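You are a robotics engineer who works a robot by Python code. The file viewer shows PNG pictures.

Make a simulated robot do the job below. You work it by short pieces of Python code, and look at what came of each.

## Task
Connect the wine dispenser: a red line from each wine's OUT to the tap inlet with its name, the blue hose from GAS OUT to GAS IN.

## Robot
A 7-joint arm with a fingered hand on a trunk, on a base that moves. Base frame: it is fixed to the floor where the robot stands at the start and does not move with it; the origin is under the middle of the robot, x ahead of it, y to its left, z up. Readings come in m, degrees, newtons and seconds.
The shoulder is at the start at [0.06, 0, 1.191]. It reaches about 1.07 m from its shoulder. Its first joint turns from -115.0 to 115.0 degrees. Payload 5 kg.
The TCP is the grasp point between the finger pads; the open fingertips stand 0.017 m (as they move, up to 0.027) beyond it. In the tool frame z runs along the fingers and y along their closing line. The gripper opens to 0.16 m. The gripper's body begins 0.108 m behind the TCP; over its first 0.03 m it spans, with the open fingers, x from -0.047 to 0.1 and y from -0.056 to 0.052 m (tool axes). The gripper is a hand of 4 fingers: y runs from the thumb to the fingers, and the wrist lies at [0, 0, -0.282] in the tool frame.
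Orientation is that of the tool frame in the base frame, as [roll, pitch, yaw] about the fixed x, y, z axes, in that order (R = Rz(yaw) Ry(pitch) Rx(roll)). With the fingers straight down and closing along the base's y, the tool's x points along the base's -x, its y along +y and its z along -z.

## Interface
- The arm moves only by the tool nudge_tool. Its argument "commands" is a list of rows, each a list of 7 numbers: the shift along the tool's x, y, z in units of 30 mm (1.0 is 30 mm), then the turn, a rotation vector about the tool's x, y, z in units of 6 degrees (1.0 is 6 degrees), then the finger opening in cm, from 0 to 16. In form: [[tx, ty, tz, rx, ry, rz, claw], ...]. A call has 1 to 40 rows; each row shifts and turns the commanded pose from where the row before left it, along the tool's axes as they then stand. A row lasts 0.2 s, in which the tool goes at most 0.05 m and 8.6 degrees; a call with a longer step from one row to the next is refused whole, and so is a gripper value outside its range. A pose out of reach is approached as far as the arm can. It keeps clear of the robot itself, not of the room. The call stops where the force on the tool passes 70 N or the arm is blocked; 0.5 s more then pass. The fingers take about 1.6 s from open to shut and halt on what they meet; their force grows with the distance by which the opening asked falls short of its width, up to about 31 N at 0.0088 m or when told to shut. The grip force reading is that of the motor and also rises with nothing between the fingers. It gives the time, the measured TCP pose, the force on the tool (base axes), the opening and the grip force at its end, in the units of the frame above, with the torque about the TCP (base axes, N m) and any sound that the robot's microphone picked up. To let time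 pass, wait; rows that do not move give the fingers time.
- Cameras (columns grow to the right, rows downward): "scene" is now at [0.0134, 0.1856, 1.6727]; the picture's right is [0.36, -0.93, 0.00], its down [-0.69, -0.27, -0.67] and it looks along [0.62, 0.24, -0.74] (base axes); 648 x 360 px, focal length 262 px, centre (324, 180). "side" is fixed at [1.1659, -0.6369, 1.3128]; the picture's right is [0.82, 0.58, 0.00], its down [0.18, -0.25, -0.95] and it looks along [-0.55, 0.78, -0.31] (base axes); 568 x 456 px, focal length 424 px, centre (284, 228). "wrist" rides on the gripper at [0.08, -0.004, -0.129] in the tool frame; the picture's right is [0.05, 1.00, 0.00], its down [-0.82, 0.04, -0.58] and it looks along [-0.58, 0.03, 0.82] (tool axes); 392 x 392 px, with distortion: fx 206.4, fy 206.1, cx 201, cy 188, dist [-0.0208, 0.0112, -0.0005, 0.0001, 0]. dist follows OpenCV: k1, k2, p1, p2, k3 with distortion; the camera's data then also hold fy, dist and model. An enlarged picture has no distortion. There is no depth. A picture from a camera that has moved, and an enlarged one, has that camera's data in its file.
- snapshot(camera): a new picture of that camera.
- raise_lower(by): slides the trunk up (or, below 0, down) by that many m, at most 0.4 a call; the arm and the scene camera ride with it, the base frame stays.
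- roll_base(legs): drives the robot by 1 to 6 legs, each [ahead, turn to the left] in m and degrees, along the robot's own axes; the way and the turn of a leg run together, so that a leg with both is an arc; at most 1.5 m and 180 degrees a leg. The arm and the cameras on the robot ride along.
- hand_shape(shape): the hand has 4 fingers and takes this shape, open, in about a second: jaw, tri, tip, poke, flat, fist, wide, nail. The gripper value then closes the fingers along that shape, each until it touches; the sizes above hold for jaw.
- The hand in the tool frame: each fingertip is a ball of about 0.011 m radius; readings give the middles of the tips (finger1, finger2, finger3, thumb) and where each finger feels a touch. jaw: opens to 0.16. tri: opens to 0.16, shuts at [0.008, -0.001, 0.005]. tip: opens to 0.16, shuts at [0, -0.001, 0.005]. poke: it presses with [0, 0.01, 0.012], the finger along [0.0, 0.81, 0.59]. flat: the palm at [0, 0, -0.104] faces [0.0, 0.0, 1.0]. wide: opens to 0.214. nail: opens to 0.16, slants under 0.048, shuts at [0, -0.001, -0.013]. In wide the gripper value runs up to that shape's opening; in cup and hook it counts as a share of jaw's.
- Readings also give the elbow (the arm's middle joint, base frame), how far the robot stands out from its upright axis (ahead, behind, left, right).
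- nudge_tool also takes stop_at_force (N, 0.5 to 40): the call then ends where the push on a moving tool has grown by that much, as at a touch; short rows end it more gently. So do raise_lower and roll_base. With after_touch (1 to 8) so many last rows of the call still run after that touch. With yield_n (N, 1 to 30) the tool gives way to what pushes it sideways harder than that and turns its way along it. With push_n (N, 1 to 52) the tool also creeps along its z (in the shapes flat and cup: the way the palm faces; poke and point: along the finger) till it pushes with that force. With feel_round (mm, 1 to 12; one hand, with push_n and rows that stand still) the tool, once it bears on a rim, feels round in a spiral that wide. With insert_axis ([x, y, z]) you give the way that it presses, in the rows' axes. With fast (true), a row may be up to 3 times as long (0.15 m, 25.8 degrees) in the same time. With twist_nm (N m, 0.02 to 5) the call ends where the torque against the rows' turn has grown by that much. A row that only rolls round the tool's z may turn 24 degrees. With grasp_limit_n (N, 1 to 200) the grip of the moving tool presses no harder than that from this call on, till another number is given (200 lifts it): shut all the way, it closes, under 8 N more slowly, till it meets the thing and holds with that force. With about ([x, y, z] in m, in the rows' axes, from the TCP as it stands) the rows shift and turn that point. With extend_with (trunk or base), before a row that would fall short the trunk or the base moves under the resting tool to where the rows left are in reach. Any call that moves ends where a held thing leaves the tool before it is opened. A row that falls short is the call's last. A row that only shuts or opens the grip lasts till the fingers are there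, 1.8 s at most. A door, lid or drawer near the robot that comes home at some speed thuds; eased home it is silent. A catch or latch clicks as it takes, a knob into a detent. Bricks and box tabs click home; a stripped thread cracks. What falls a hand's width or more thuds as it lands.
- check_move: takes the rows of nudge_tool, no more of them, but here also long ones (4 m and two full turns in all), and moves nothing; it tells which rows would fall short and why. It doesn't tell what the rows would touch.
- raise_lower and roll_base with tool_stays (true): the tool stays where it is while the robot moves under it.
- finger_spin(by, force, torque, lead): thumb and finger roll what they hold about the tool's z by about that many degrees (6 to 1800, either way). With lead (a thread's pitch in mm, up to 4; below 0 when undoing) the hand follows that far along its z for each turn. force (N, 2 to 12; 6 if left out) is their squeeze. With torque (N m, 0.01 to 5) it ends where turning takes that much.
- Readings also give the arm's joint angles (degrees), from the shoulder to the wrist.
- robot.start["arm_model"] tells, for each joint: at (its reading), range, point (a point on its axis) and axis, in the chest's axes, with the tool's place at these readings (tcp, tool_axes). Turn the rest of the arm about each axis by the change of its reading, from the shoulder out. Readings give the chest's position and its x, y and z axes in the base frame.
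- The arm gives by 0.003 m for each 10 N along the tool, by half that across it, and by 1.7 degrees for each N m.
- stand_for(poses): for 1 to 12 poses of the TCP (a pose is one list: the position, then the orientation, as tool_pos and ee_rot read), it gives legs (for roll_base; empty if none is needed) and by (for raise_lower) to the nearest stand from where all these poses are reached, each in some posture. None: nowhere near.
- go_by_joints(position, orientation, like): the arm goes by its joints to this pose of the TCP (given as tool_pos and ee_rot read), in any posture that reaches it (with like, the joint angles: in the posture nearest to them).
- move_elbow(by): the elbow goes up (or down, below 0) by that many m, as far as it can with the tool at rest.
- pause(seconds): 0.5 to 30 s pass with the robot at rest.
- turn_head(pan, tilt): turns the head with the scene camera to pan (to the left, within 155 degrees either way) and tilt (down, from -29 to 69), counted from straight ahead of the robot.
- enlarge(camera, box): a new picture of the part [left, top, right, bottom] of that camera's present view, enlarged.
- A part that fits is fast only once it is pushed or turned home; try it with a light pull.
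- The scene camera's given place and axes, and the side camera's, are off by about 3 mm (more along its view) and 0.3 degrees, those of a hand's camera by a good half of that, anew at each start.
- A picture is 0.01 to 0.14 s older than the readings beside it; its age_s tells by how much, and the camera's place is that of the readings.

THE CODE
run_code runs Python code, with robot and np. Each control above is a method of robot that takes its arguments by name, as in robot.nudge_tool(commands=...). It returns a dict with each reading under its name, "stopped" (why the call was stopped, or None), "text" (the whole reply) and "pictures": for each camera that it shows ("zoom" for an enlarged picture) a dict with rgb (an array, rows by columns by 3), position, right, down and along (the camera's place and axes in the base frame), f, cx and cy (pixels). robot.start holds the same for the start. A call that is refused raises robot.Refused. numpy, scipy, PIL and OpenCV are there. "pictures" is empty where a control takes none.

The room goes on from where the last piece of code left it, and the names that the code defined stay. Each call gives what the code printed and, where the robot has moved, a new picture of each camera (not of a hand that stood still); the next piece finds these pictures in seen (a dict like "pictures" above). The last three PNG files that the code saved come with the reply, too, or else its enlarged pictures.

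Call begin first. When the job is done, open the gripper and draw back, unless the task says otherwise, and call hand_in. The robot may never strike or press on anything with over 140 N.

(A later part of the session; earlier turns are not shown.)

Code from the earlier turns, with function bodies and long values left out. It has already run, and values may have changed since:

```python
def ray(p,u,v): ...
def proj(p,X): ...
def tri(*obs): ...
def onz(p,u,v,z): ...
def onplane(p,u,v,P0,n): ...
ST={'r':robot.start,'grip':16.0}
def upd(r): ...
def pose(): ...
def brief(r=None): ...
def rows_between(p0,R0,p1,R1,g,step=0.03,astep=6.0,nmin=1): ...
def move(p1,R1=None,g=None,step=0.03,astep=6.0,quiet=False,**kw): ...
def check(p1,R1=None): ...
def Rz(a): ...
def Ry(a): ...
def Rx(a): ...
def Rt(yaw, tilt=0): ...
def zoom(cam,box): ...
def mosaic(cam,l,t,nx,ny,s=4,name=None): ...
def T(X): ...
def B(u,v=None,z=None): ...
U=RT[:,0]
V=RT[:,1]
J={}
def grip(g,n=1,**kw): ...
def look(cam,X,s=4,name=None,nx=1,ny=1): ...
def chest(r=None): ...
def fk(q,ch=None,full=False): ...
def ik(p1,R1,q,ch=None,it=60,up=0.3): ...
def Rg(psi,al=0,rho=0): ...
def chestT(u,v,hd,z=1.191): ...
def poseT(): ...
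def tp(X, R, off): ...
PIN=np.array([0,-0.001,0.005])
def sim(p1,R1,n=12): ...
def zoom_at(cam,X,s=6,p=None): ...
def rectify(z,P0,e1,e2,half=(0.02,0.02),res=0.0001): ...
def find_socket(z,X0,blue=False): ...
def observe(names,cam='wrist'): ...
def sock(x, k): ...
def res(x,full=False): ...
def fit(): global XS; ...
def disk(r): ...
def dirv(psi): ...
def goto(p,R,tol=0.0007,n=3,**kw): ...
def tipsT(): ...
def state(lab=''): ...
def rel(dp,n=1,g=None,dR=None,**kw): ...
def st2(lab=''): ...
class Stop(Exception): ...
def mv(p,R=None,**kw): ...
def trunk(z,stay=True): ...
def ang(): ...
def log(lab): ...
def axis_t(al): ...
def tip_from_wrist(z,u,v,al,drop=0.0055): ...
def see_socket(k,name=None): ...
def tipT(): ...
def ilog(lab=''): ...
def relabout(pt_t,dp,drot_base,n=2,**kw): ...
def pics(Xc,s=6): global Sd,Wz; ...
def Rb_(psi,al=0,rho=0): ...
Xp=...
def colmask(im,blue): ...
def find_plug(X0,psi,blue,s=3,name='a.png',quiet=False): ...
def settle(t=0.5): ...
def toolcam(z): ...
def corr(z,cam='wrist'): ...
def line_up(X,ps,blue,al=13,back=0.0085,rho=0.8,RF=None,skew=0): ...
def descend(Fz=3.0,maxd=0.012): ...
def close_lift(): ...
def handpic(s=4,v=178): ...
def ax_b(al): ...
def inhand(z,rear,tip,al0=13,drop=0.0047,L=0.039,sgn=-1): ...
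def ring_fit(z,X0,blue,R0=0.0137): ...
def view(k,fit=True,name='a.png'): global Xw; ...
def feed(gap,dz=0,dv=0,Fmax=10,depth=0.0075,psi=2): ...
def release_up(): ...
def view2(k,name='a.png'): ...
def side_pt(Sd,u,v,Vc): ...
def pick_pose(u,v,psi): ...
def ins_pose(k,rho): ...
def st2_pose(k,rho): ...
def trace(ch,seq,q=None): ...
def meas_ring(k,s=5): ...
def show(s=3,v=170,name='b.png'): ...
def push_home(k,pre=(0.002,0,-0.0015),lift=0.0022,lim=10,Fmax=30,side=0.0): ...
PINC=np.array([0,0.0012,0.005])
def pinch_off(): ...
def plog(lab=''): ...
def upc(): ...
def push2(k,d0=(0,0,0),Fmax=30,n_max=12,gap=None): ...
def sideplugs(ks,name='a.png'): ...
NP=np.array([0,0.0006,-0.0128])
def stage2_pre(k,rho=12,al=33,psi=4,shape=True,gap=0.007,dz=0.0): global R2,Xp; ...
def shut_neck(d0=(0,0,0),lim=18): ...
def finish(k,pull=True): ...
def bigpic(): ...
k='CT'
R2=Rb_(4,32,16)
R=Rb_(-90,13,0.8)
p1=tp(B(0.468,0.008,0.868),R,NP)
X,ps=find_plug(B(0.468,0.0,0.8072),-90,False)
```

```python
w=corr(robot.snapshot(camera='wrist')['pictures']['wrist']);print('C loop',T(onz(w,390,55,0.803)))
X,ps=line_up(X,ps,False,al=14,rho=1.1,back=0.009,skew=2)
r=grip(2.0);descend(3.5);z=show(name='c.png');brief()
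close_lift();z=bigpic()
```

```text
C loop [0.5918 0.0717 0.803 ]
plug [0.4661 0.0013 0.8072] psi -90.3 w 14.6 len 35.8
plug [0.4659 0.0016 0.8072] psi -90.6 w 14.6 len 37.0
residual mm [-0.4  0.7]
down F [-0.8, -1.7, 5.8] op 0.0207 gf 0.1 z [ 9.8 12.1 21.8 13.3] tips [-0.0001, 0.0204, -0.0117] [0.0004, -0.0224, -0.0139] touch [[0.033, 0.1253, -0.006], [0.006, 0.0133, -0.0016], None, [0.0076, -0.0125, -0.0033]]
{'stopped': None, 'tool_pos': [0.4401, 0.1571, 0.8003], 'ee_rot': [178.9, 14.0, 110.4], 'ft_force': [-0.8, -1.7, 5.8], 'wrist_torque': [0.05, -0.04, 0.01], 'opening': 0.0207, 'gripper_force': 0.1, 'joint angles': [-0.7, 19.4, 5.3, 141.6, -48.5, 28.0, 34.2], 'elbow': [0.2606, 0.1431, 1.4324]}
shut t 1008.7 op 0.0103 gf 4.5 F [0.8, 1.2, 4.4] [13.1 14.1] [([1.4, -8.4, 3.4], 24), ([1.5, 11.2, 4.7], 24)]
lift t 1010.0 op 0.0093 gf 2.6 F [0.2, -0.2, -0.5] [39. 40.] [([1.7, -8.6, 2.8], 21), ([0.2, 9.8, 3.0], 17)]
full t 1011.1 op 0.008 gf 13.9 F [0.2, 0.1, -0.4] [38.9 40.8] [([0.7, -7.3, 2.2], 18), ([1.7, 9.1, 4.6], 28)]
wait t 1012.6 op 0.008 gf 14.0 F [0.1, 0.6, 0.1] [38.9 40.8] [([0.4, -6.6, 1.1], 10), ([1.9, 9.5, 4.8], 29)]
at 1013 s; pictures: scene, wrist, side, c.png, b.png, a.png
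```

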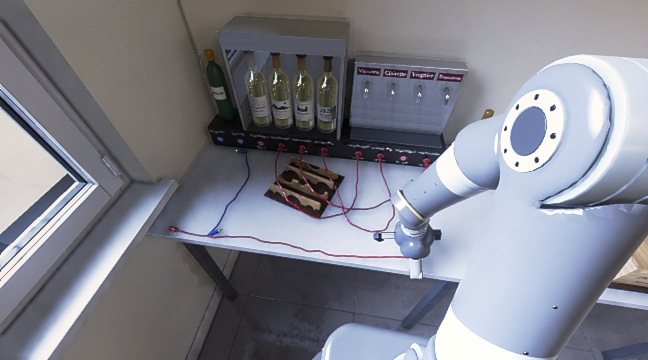

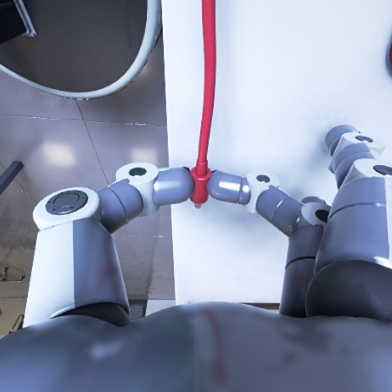

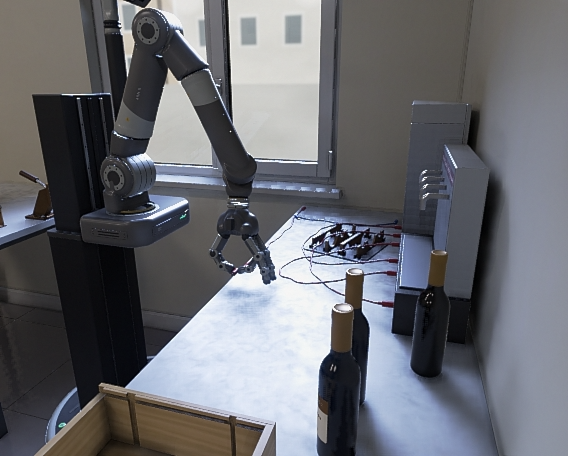

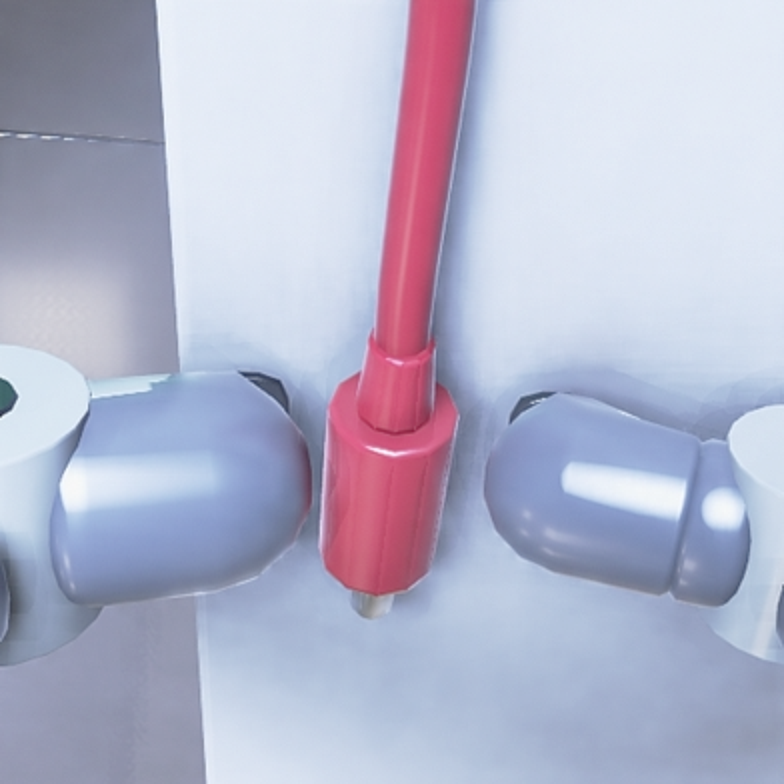

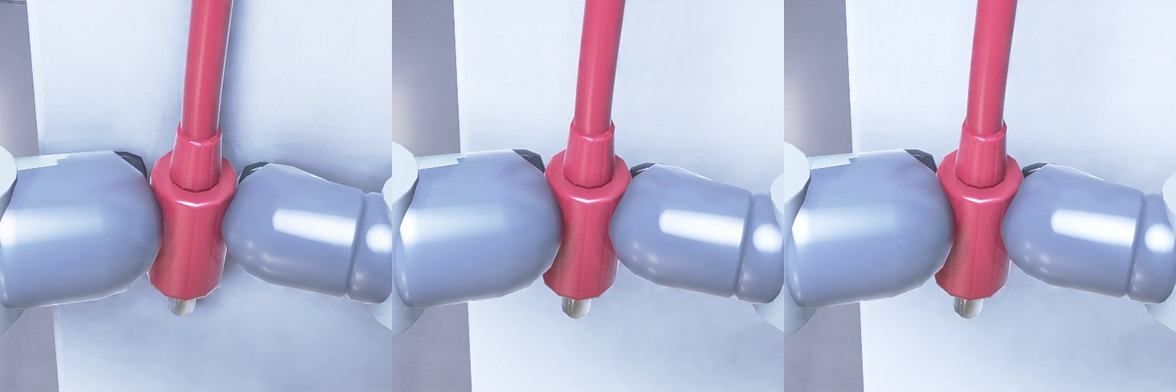

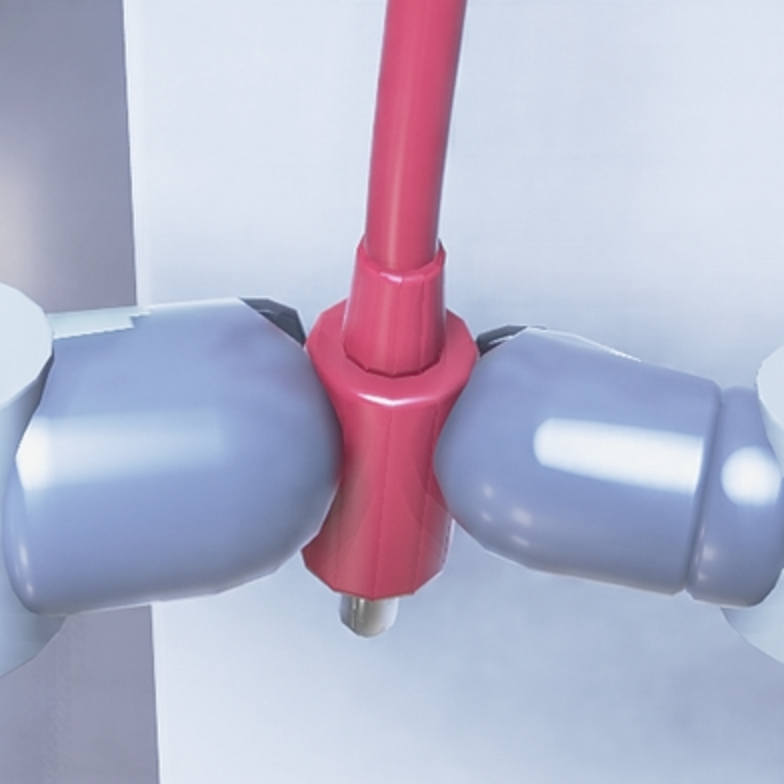

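```python
s0=look('scene',B(0.52,0.66,0.8),4,'b.png')
R=Rb_(-83,13,1.1);mv(tp(B(0.53,-0.085,0.86),R,NP),R,step=0.008);log('drag1')
s1=look('scene',B(0.52,0.66,0.8),4,'a.png')
```

```text
drag1 t 1015.9 op 0.0062 gf 13.6 F [0.3, 0.6, -0.1] [59.5 61.6] [([-0.9, -6.9, 4.8], 35), ([-2.1, 9.0, 6.5], 37)]
at 1016 s; pictures: scene, wrist, side, b.png, a.png
```

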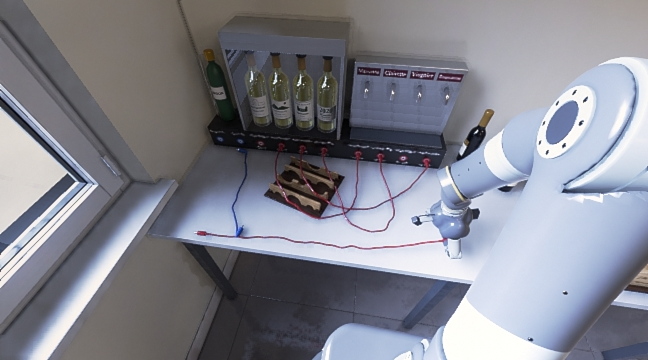

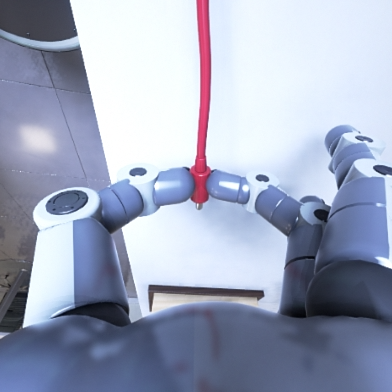

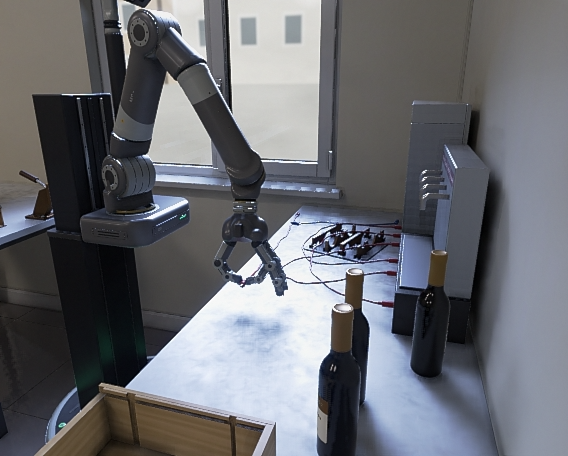

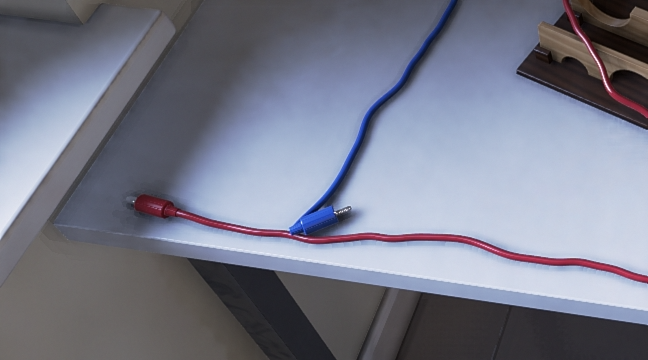

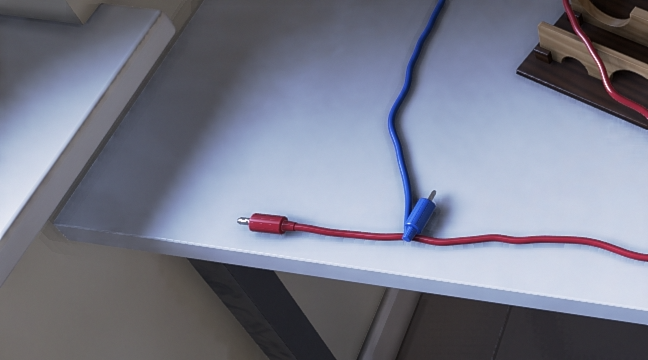

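```python
R=Rb_(-80,13,1.1);mv(tp(B(0.555,-0.15,0.86),R,NP),R,step=0.008);log('drag2')
s1=look('scene',B(0.62,0.60,0.8),4,'a.png',1,2)
```

```text
drag2 t 1018.2 op 0.0065 gf 14.4 F [0.1, -0.8, 0.0] [59.2 61.2] [([-2.8, -7.1, 5.0], 39), ([-2.4, 8.4, 8.6], 47)]
at 1018 s; pictures: scene, wrist, side, a.png
```

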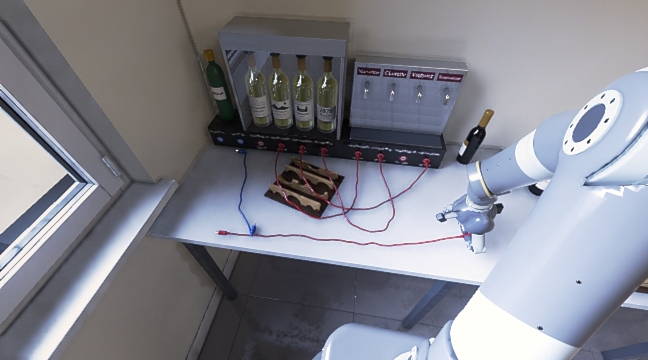

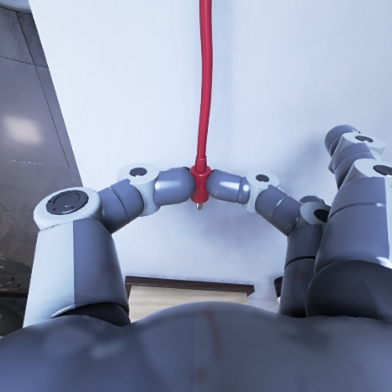

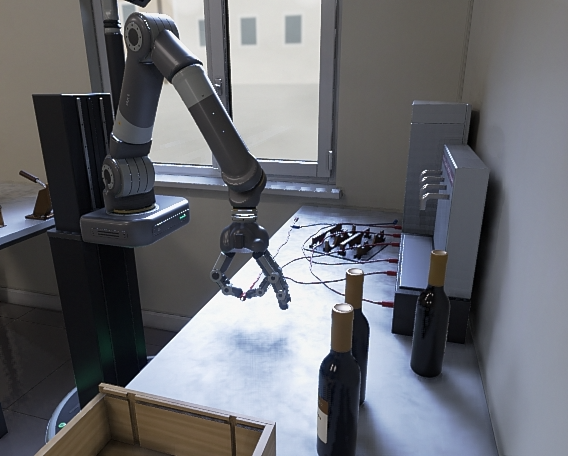

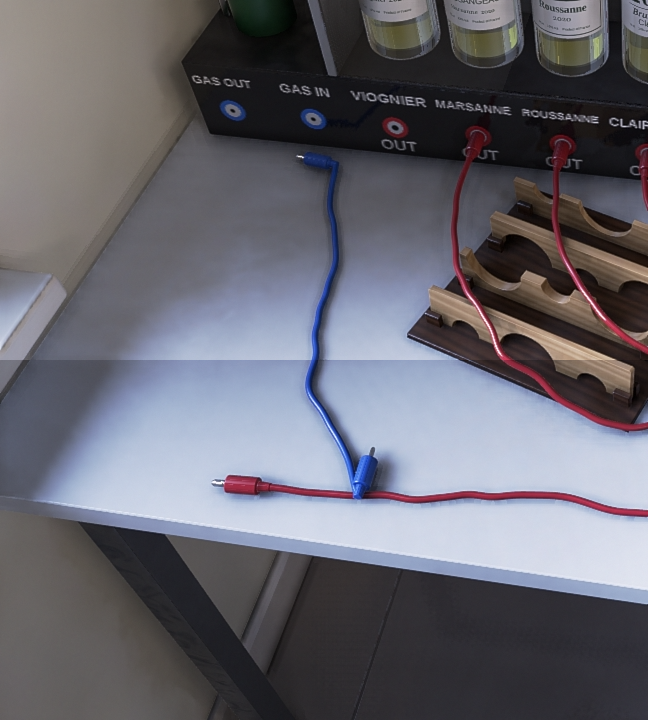

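```python
TIP,al=inhand(z,(195.5,176),(184,312),al0=14)
k='VT';Xs=B(J[k])
R=Rb_(-45,13,6);p1=tp(B(0.68,-0.09,0.90),R,NP);sim(p1,R);mv(p1,R,step=0.010,astep=4);log('mid')
Ri=Rb_(8,12,16);p1=tp(Xs-0.04*U+[0,0,0.045],Ri,TIP);sim(p1,Ri);mv(p1,Ri,step=0.010,astep=4);log('above')
z=bigpic();s1=look('scene',B(0.62,0.55,0.8),4,'b.png',1,2)
```

```text
al_eff 12.75 skew -0.7 tip [-0.032  -0.0004 -0.0007] tip ahead of pinch 33.9 fit 0.02
sim [ 33.  27.  25. 111. -34.  38. -48.] 0.0 0.0
mid t 1021.8 op 0.0059 gf 14.1 F [-0.5, -0.5, -0.2] [100.2  99.5] [([-2.8, -6.7, 5.8], 44), ([-0.8, 8.6, 7.7], 42)]
sim [  35.   54.   45.   77.  -37.   61. -109.] 0.0 0.0
above t 1025.8 op 0.0056 gf 14.1 F [0.3, 0.3, -0.1] [93.  87.3] [([-1.5, -7.7, 5.7], 37), ([-2.0, 9.3, 7.4], 39)]
at 1026 s; pictures: scene, wrist, side, a.png, b.png
```

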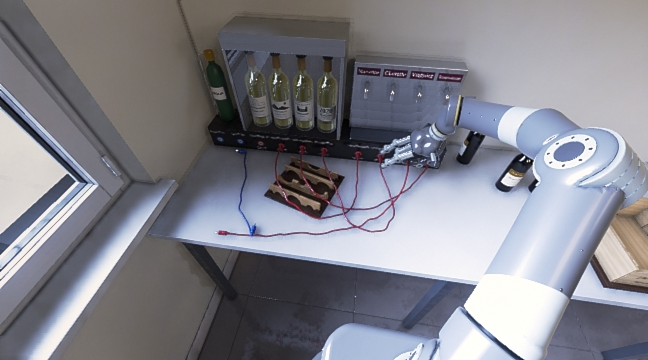

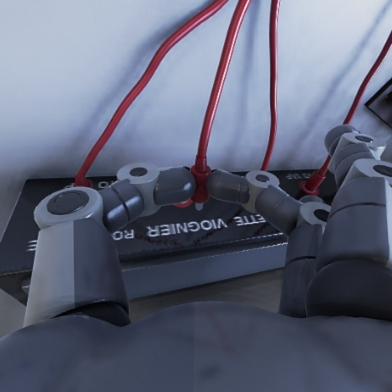

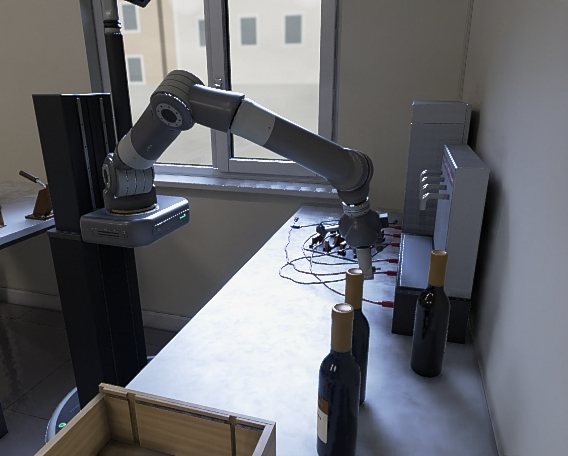

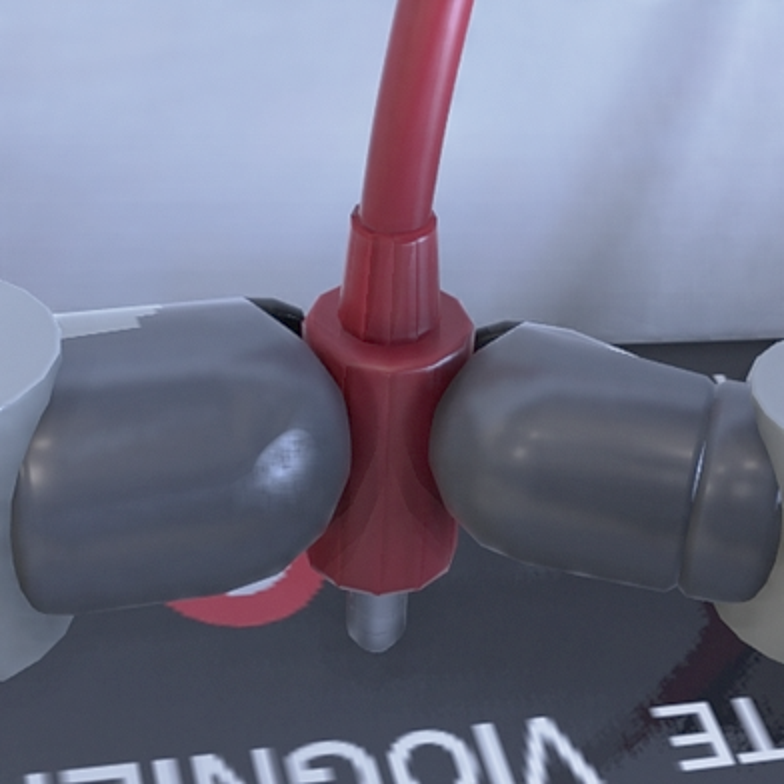

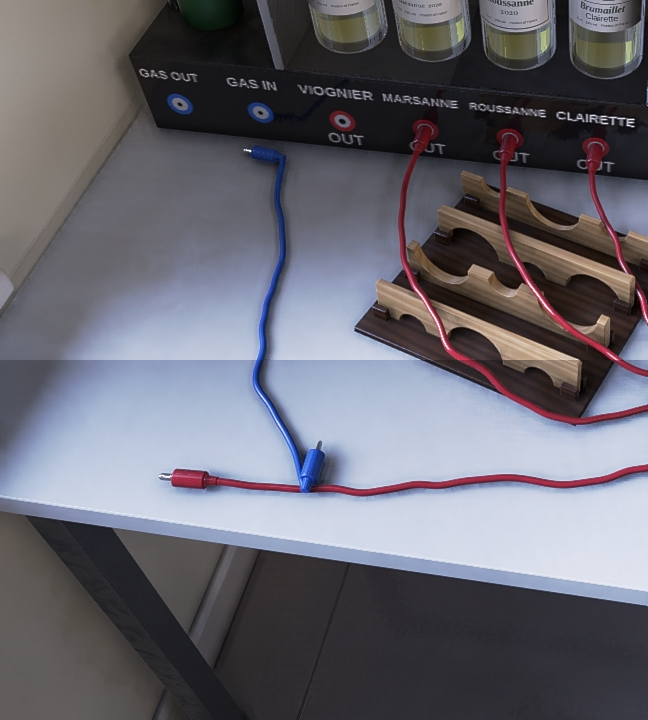

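```python
TIP,al=inhand(z,(194.5,163.5),(188.5,321),al0=10)
Ri=Rb_(8.5,10,16)
mv(tp(Xs-0.0125*U+[0,0,0.002],Ri,TIP),Ri,step=0.008,stop_at_force=4);settle();ilog('pre');print(np.round(tipsT(),3),ST['r'].get('touch'))
view(k);print(ST['r']['joint angles'])
```

```text
al_eff 5.75 skew 1.1 tip [-0.0306  0.0006 -0.005 ] tip ahead of pinch 31.3 fit 0.07
pre tip-sock [-12.6  -1.6   1.5] F [-0.5  0.1 -0.2] M [-0.03 -0.01 -0.04] gf 14.0 op 0.0056 sp [0.0946, 0.0052] [([-2.1, -7.5, 5.9], 40), ([-2.1, 8.9, 8.2], 44)]
[[ 0.809  0.104  0.848]
 [ 0.847  0.024  0.847]
 [ 0.868  0.109  0.858]
 [ 0.852 -0.005  0.841]] [None, [-0.0018, 0.0056, -0.0061], None, [-0.0028, -0.0081, -0.0062]]
ring inliers 101 of 101
tip - ring (wrist) mm [-12.6  -3.2   3.4] ring - J [ 0.   1.6 -1.9]
[29.7, 62.0, 41.4, 66.3, -39.3, 65.5, -113.4]
at 1029 s; pictures: scene, wrist, side, a.png
```

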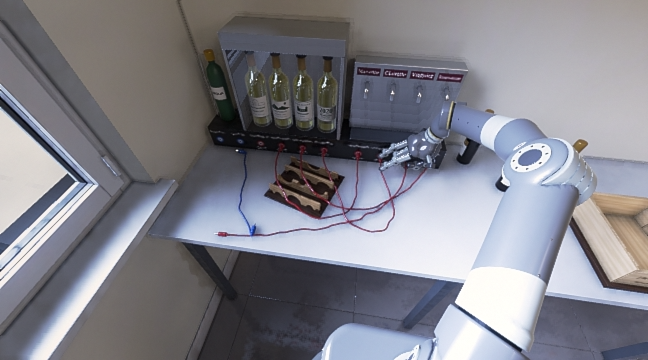

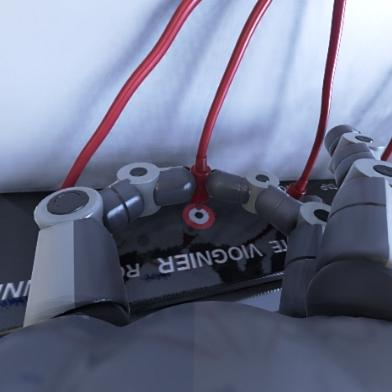

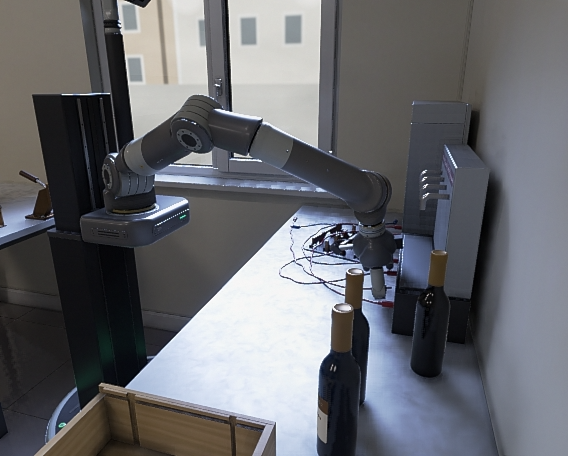

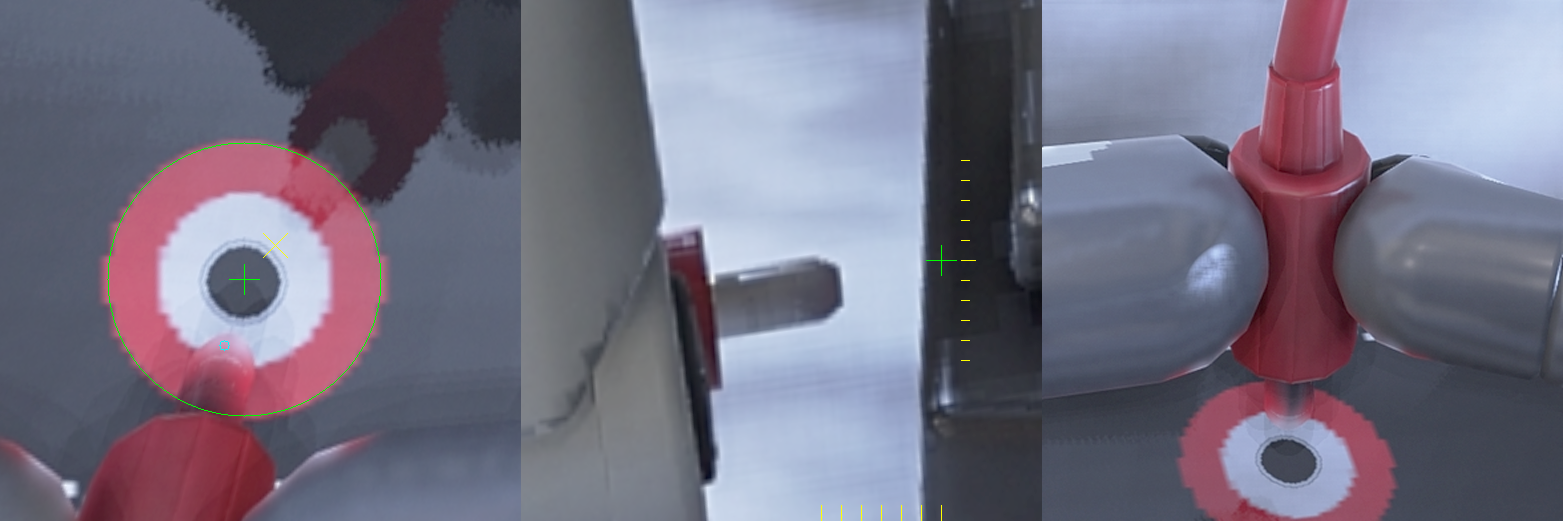

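```python
r=rel(B(0.0052,0.0023,-0.0008),2);settle();ilog('near');view(k)
```

```text
near tip-sock [-7.1  0.2  2.3] F [ 0.2  0.2 -0.4] M [ 0.02 -0.03 -0.01] gf 14.0 op 0.0056 sp [0.0946, 0.0052] [([-2.9, -7.1, 6.0], 43), ([-2.1, 8.5, 8.5], 46)]
ring inliers 101 of 101
tip - ring (wrist) mm [-7.1 -0.8  3.5] ring - J [-0.   1.  -1.2]
at 1031 s; pictures: scene, wrist, side, a.png
```

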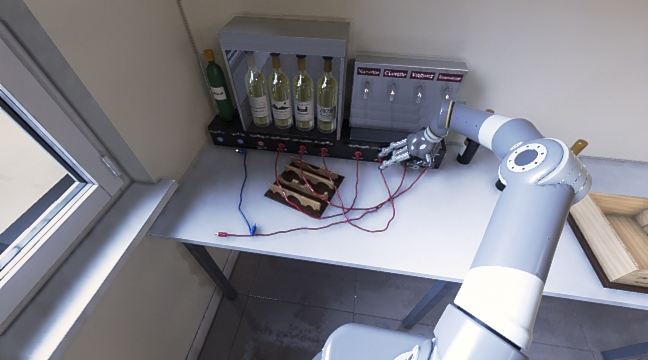

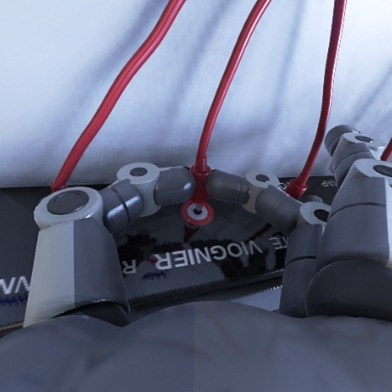

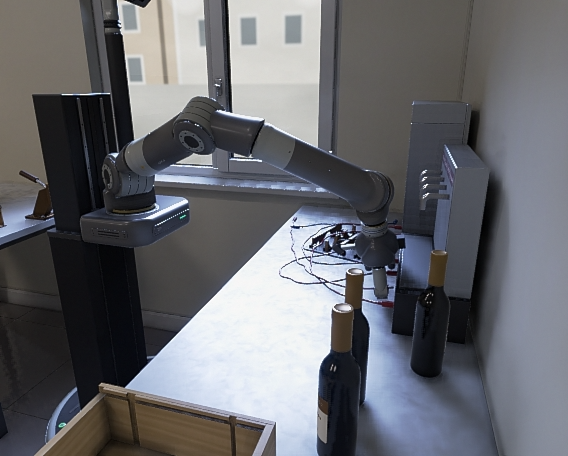

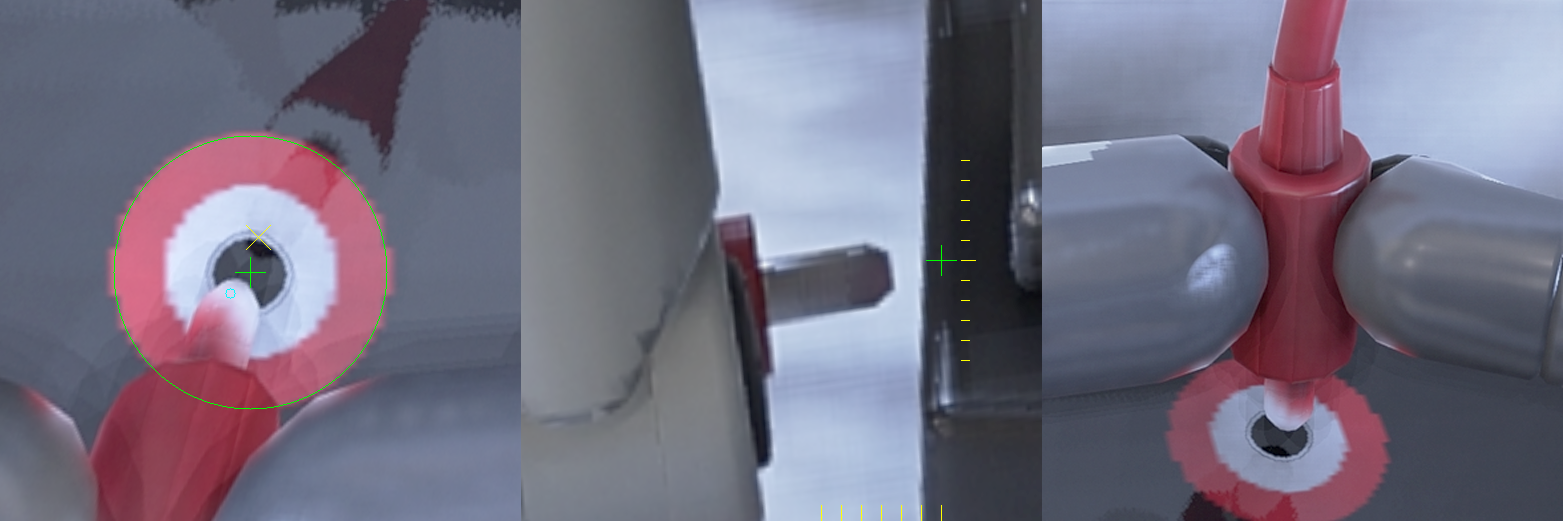

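```python
feed(0.0032,dz=-0.0007,dv=0.0005,psi=4,depth=0.0065);view(k)
```

```text
0 depth 0.2 F [ 0.3 -0.2 -0.6] M [-0.03  0.01 -0.02] gf 13.7 0.0055 [([-1.9, -6.9, 6.1], 43), ([-2.2, 9.0, 8.1], 43)] 
1 depth 2.9 F [-0.9 -0.2  0.2] M [-0.02  0.03 -0.02] gf 14.0 0.0054 [([0.3, -8.1, 6.0], 37), ([-2.3, 8.8, 8.6], 45)] 
2 depth 2.9 F [-0.2  0.6  1.1] M [0.03 0.01 0.02] gf 14.0 0.0054 [([-0.8, -8.6, 5.8], 34), ([-2.1, 9.4, 8.7], 44)] 
3 depth 4.7 F [-4.  -1.  -0.9] M [ 0.01 -0.   -0.01] gf 26.3 0.0051 [([-0.8, -8.8, 7.2], 39), ([-3.3, 8.6, 9.6], 50)] spare
4 depth 4.8 F [-5.9 -1.8 -1.5] M [-0.   -0.01  0.03] gf 31.7 0.0052 [([-1.9, -7.3, 8.6], 50), ([-3.2, 8.9, 9.4], 48)] spare
5 depth 4.8 F [-11.5  -1.8  -1.1] M [ 0.04 -0.08  0.14] gf 31.5 0.0046 [([-1.7, -8.1, 8.1], 46), ([-2.1, 9.4, 9.4], 46)] spare
ring inliers 88 of 99
tip - ring (wrist) mm [0.9 0.5 1.5] ring - J [ 0.   0.5 -1.2]
at 1034 s; pictures: scene, wrist, side, a.png
```

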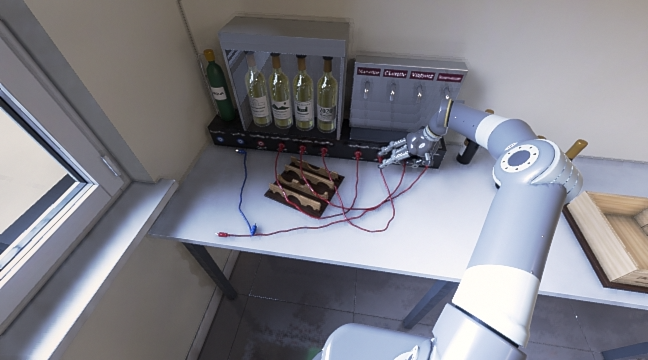

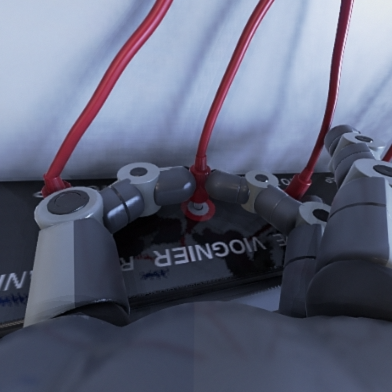

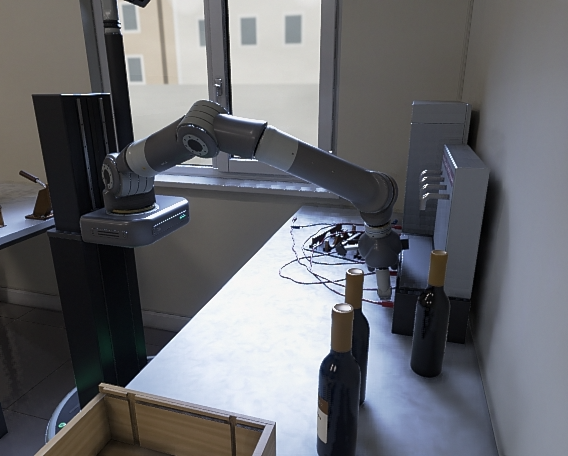

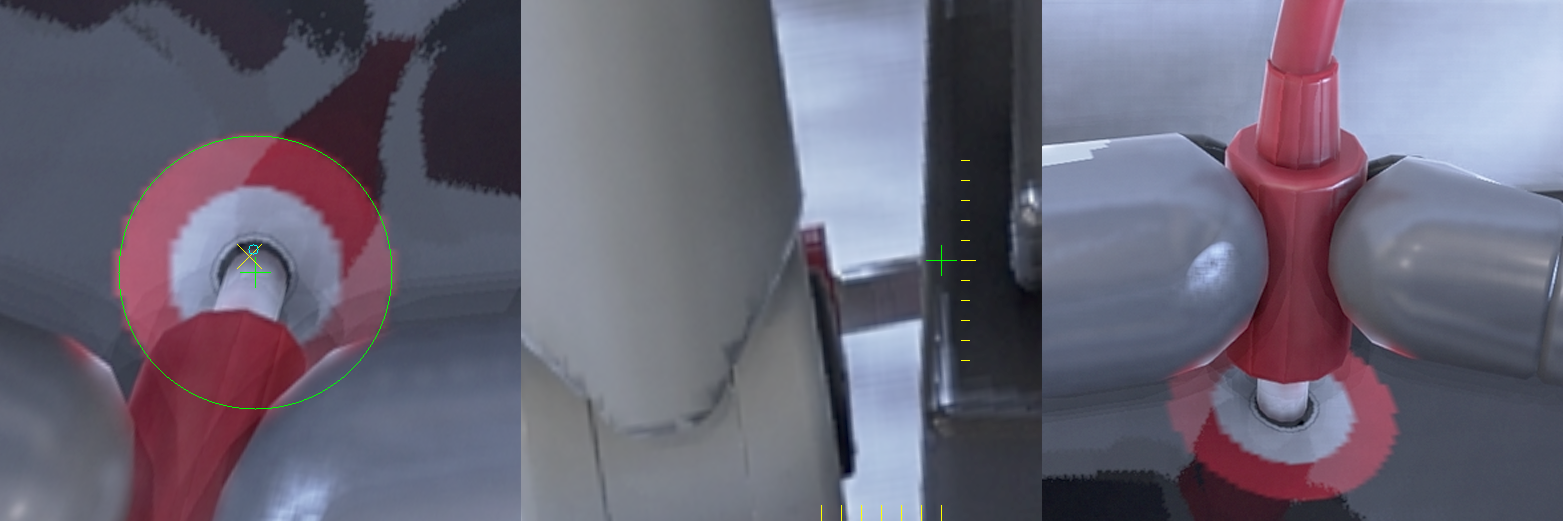

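```python
r=relabout(NP,B(0,0.0015,0.001),[0,0,1.0],1);ilog('a');print(r.get('touch'))
r=rel(B(0.0005,0.001,0.0008),1);ilog('b');print(r.get('touch'))
view(k)
```

```text
a tip-sock [1.  1.3 0.3] F [-8.5 -3.5 -2.4] M [ 0.02 -0.04 -0.12] gf 30.8 op 0.0046 sp [0.0946, 0.0052] [([-0.2, -6.7, 8.0], 50), ([-2.7, 8.6, 9.5], 49)]
[None, [-0.0003, 0.0051, -0.0042], None, [-0.0034, -0.0084, -0.0049]]
b tip-sock [1.4 1.4 0.6] F [-11.3  -3.8  -3.2] M [ 0.04  0.01 -0.08] gf 30.6 op 0.0043 sp [0.0946, 0.0052] [([-0.6, -6.9, 8.1], 50), ([-3.3, 9.2, 9.4], 47)]
[None, [-0.0007, 0.0049, -0.0041], [-0.0396, 0.0933, 0.0064], [-0.004, -0.0078, -0.005]]
ring inliers 89 of 98
tip - ring (wrist) mm [1.4 0.8 1.9] ring - J [ 0.   0.6 -1.3]
at 1035 s; pictures: scene, wrist, side, a.png
```

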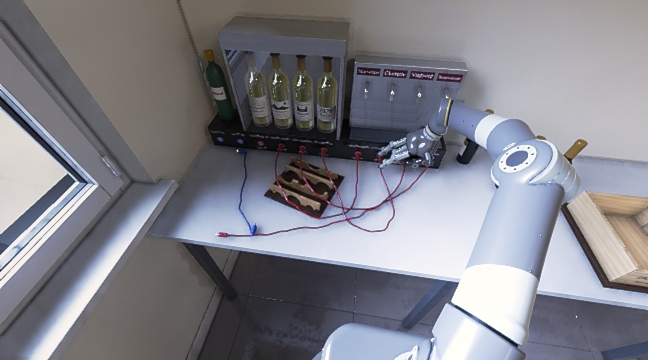

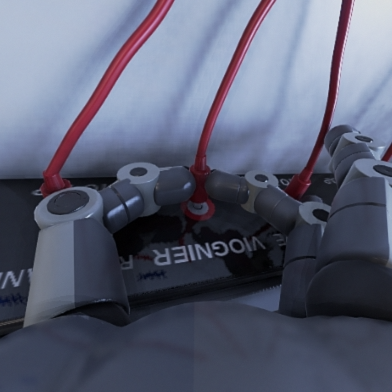

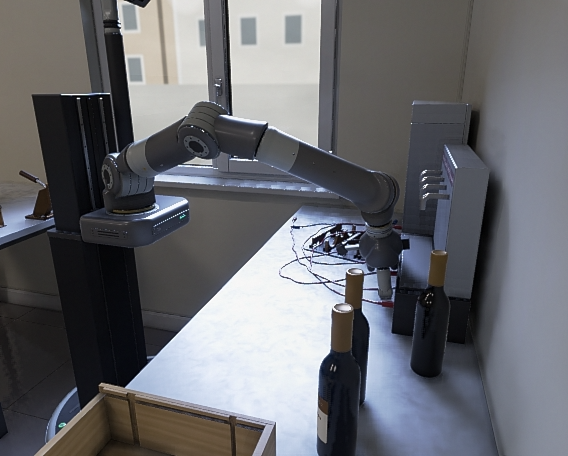

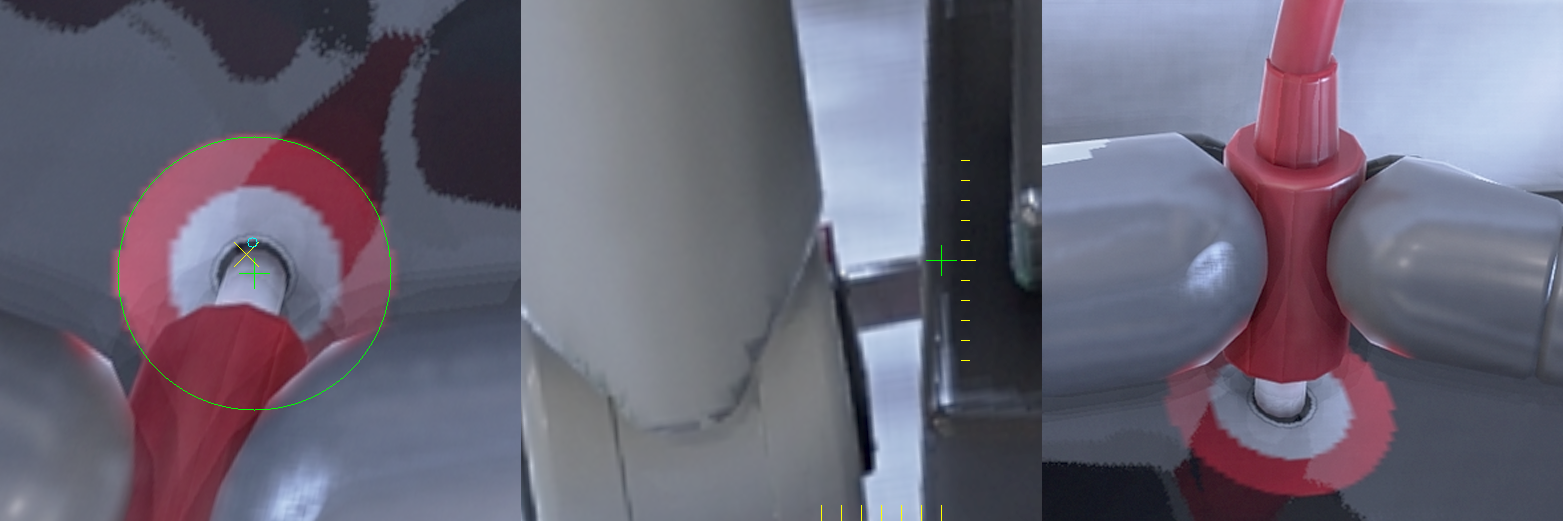

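```python
r=relabout(TIP,B(0.0003,0,0),3.0*V,2);ilog('a');print(r.get('touch'))
if -T(r['ft_force'])[0]<11:r=rel(0.001*U,1);ilog('b')
view(k)
```

```text
a tip-sock [1.6 1.1 0.4] F [-12.9  -5.3  -3.2] M [ 0.02 -0.27  0.36] gf 31.1 op 0.0041 sp [0.0946, 0.0052] [([1.4, -7.0, 7.9], 49), ([-3.4, 9.4, 10.8], 50)]
[None, [0.0013, 0.0048, -0.0043], [-0.0404, 0.0826, -0.0295], [-0.0041, -0.0076, -0.0036]]
ring inliers 89 of 97
tip - ring (wrist) mm [1.6 1.  1.9] ring - J [-0.   0.1 -1.5]
at 1036 s; pictures: scene, wrist, side, a.png
```

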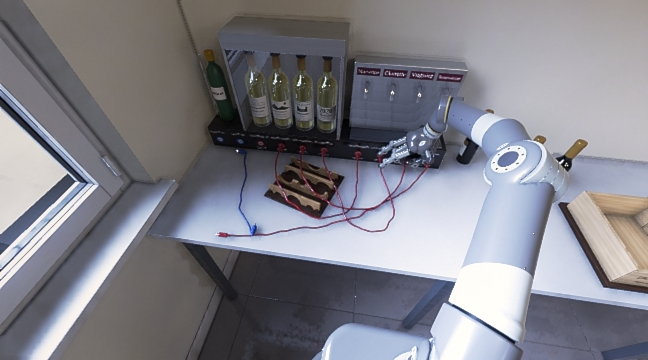

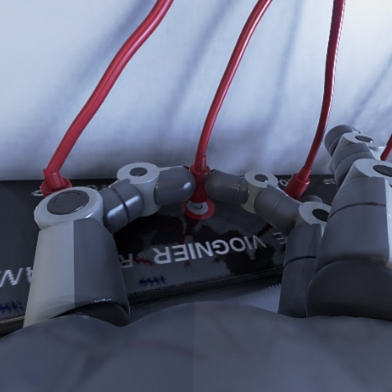

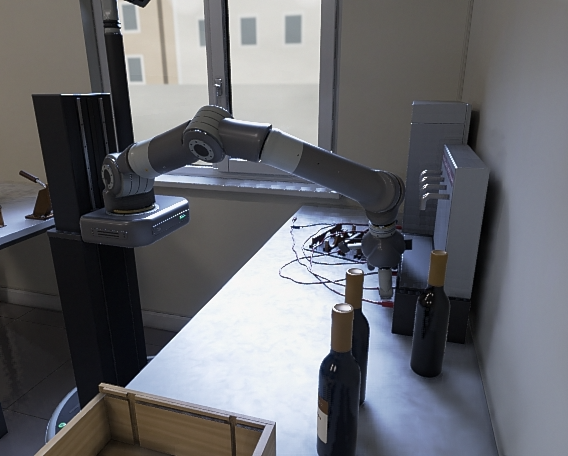

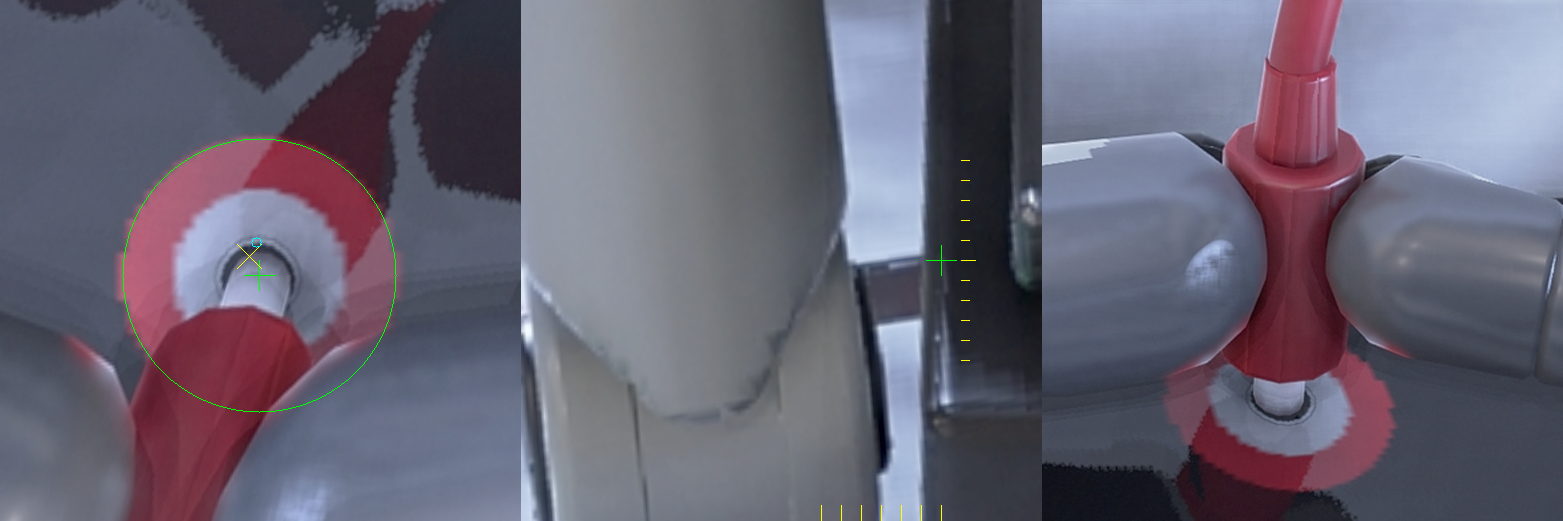

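```python
r=rel(B(-0.0005,-0.0013,-0.0006),1);ilog('eased');release_up();settle();sideplugs([k],'b.png')
```

```text
eased tip-sock [1.6 1.1 0.4] F [-8.4 -3.8 -2.6] M [-0.06 -0.17  0.27] gf 31.4 op 0.0042 sp [0.0946, 0.0052] [([1.0, -6.7, 8.2], 51), ([-3.3, 8.8, 9.5], 49)]
open F [0.36, -0.23, 0.37] None
at 1042 s; pictures: scene, wrist, side, b.png
```

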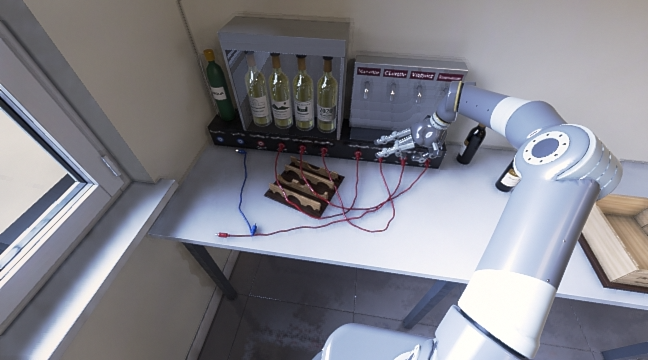

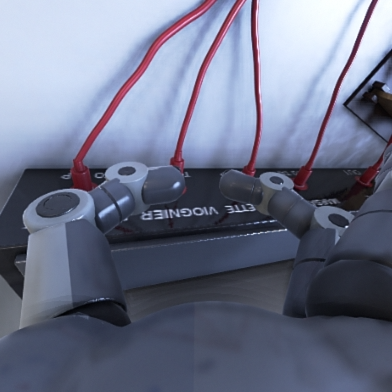

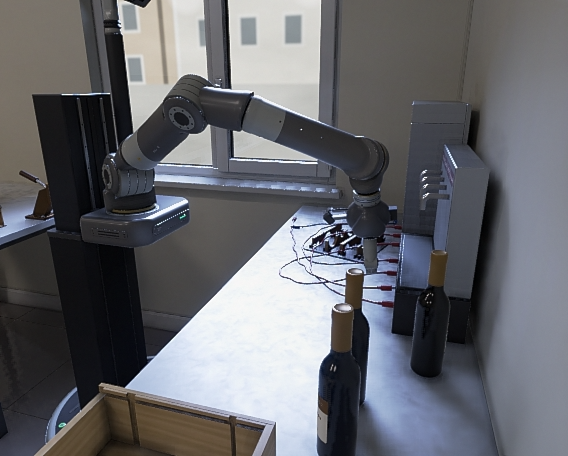

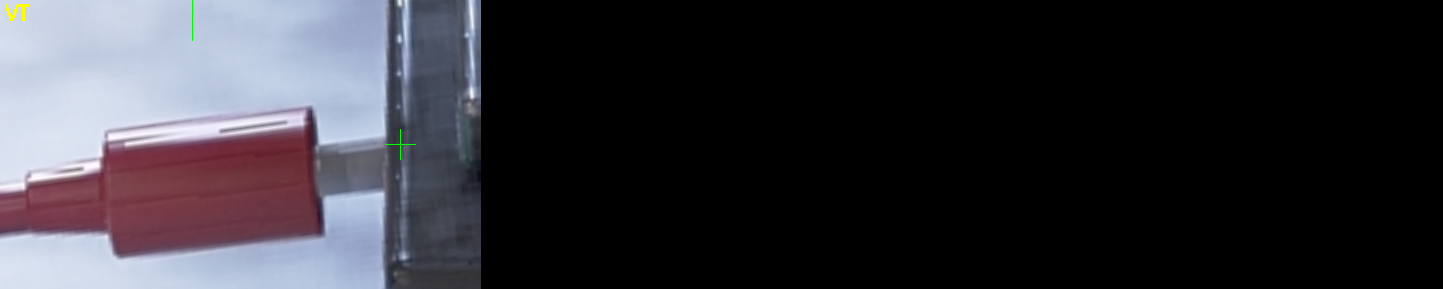

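```python
def stage2_pre(k,rho=12,al=33,psi=4,shape=True,gap=0.007,dz=0.0,dv0=-0.002):
    global R2,Xp
    R2=Rb_(psi,al,rho)
    if shape:
        mv(tp(Xs-0.07*U+[0,0,0.075],R2,PINC),R2,step=0.02,astep=5)
        r=upd(robot.hand_shape(shape='tip'));r=grip(2.4)
    mv(tp(Xs-0.044*U+[0,0,0.024]+(dv0-0.003)*V,R2,PINC),R2,step=0.015,g=2.4);settle()
    z=corr(zoom_at('wrist',Xs-0.015*U,4));Xr,im=ring_fit(z,Xs,k[0]=='G')
    dv=(Xr-Xs)@V if Xr is not None else 0;print('ring-J',None if Xr is None else np.round(T(Xr-Xs)*1000,1))
    if abs(dv)>0.003:dv=0
    Xp=Xs+(dv+dv0)*V
    mv(tp(Xp-(gap+0.034)*U+[0,0,dz],R2,PINC),R2,step=0.006,stop_at_force=5);settle();plog('pre')
    view2(k)
R2=Rb_(4,32,16);sim(tp(Xs-0.07*U+[0,0,0.075],R2,PIN),R2);sim(tp(Xs-0.043*U,R2,PIN),R2)
stage2_pre(k,16,al=32,gap=0.009,dz=-0.0015);print(ST['r']['joint angles'])
```

```text
sim [ 45.  42.  48. 100. -26.  24. -93.] 0.0 0.0
sim [ 39.  51.  42.  95. -30.  19. -91.] 0.0 0.0
ring inliers 87 of 101
ring-J [0. 0. 0.]
pre pinchC-sock [-43.2  -0.2  -0.2] F [-0.1  0.  -0.3] M [0.04 0.01 0.02] gf 0.0 op 0.0241 yc -1.2 ('no touch', None)  []
[39.6, 51.4, 42.2, 95.3, -28.3, 18.7, -92.1]
at 1051 s; pictures: scene, wrist, side, a.png
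```

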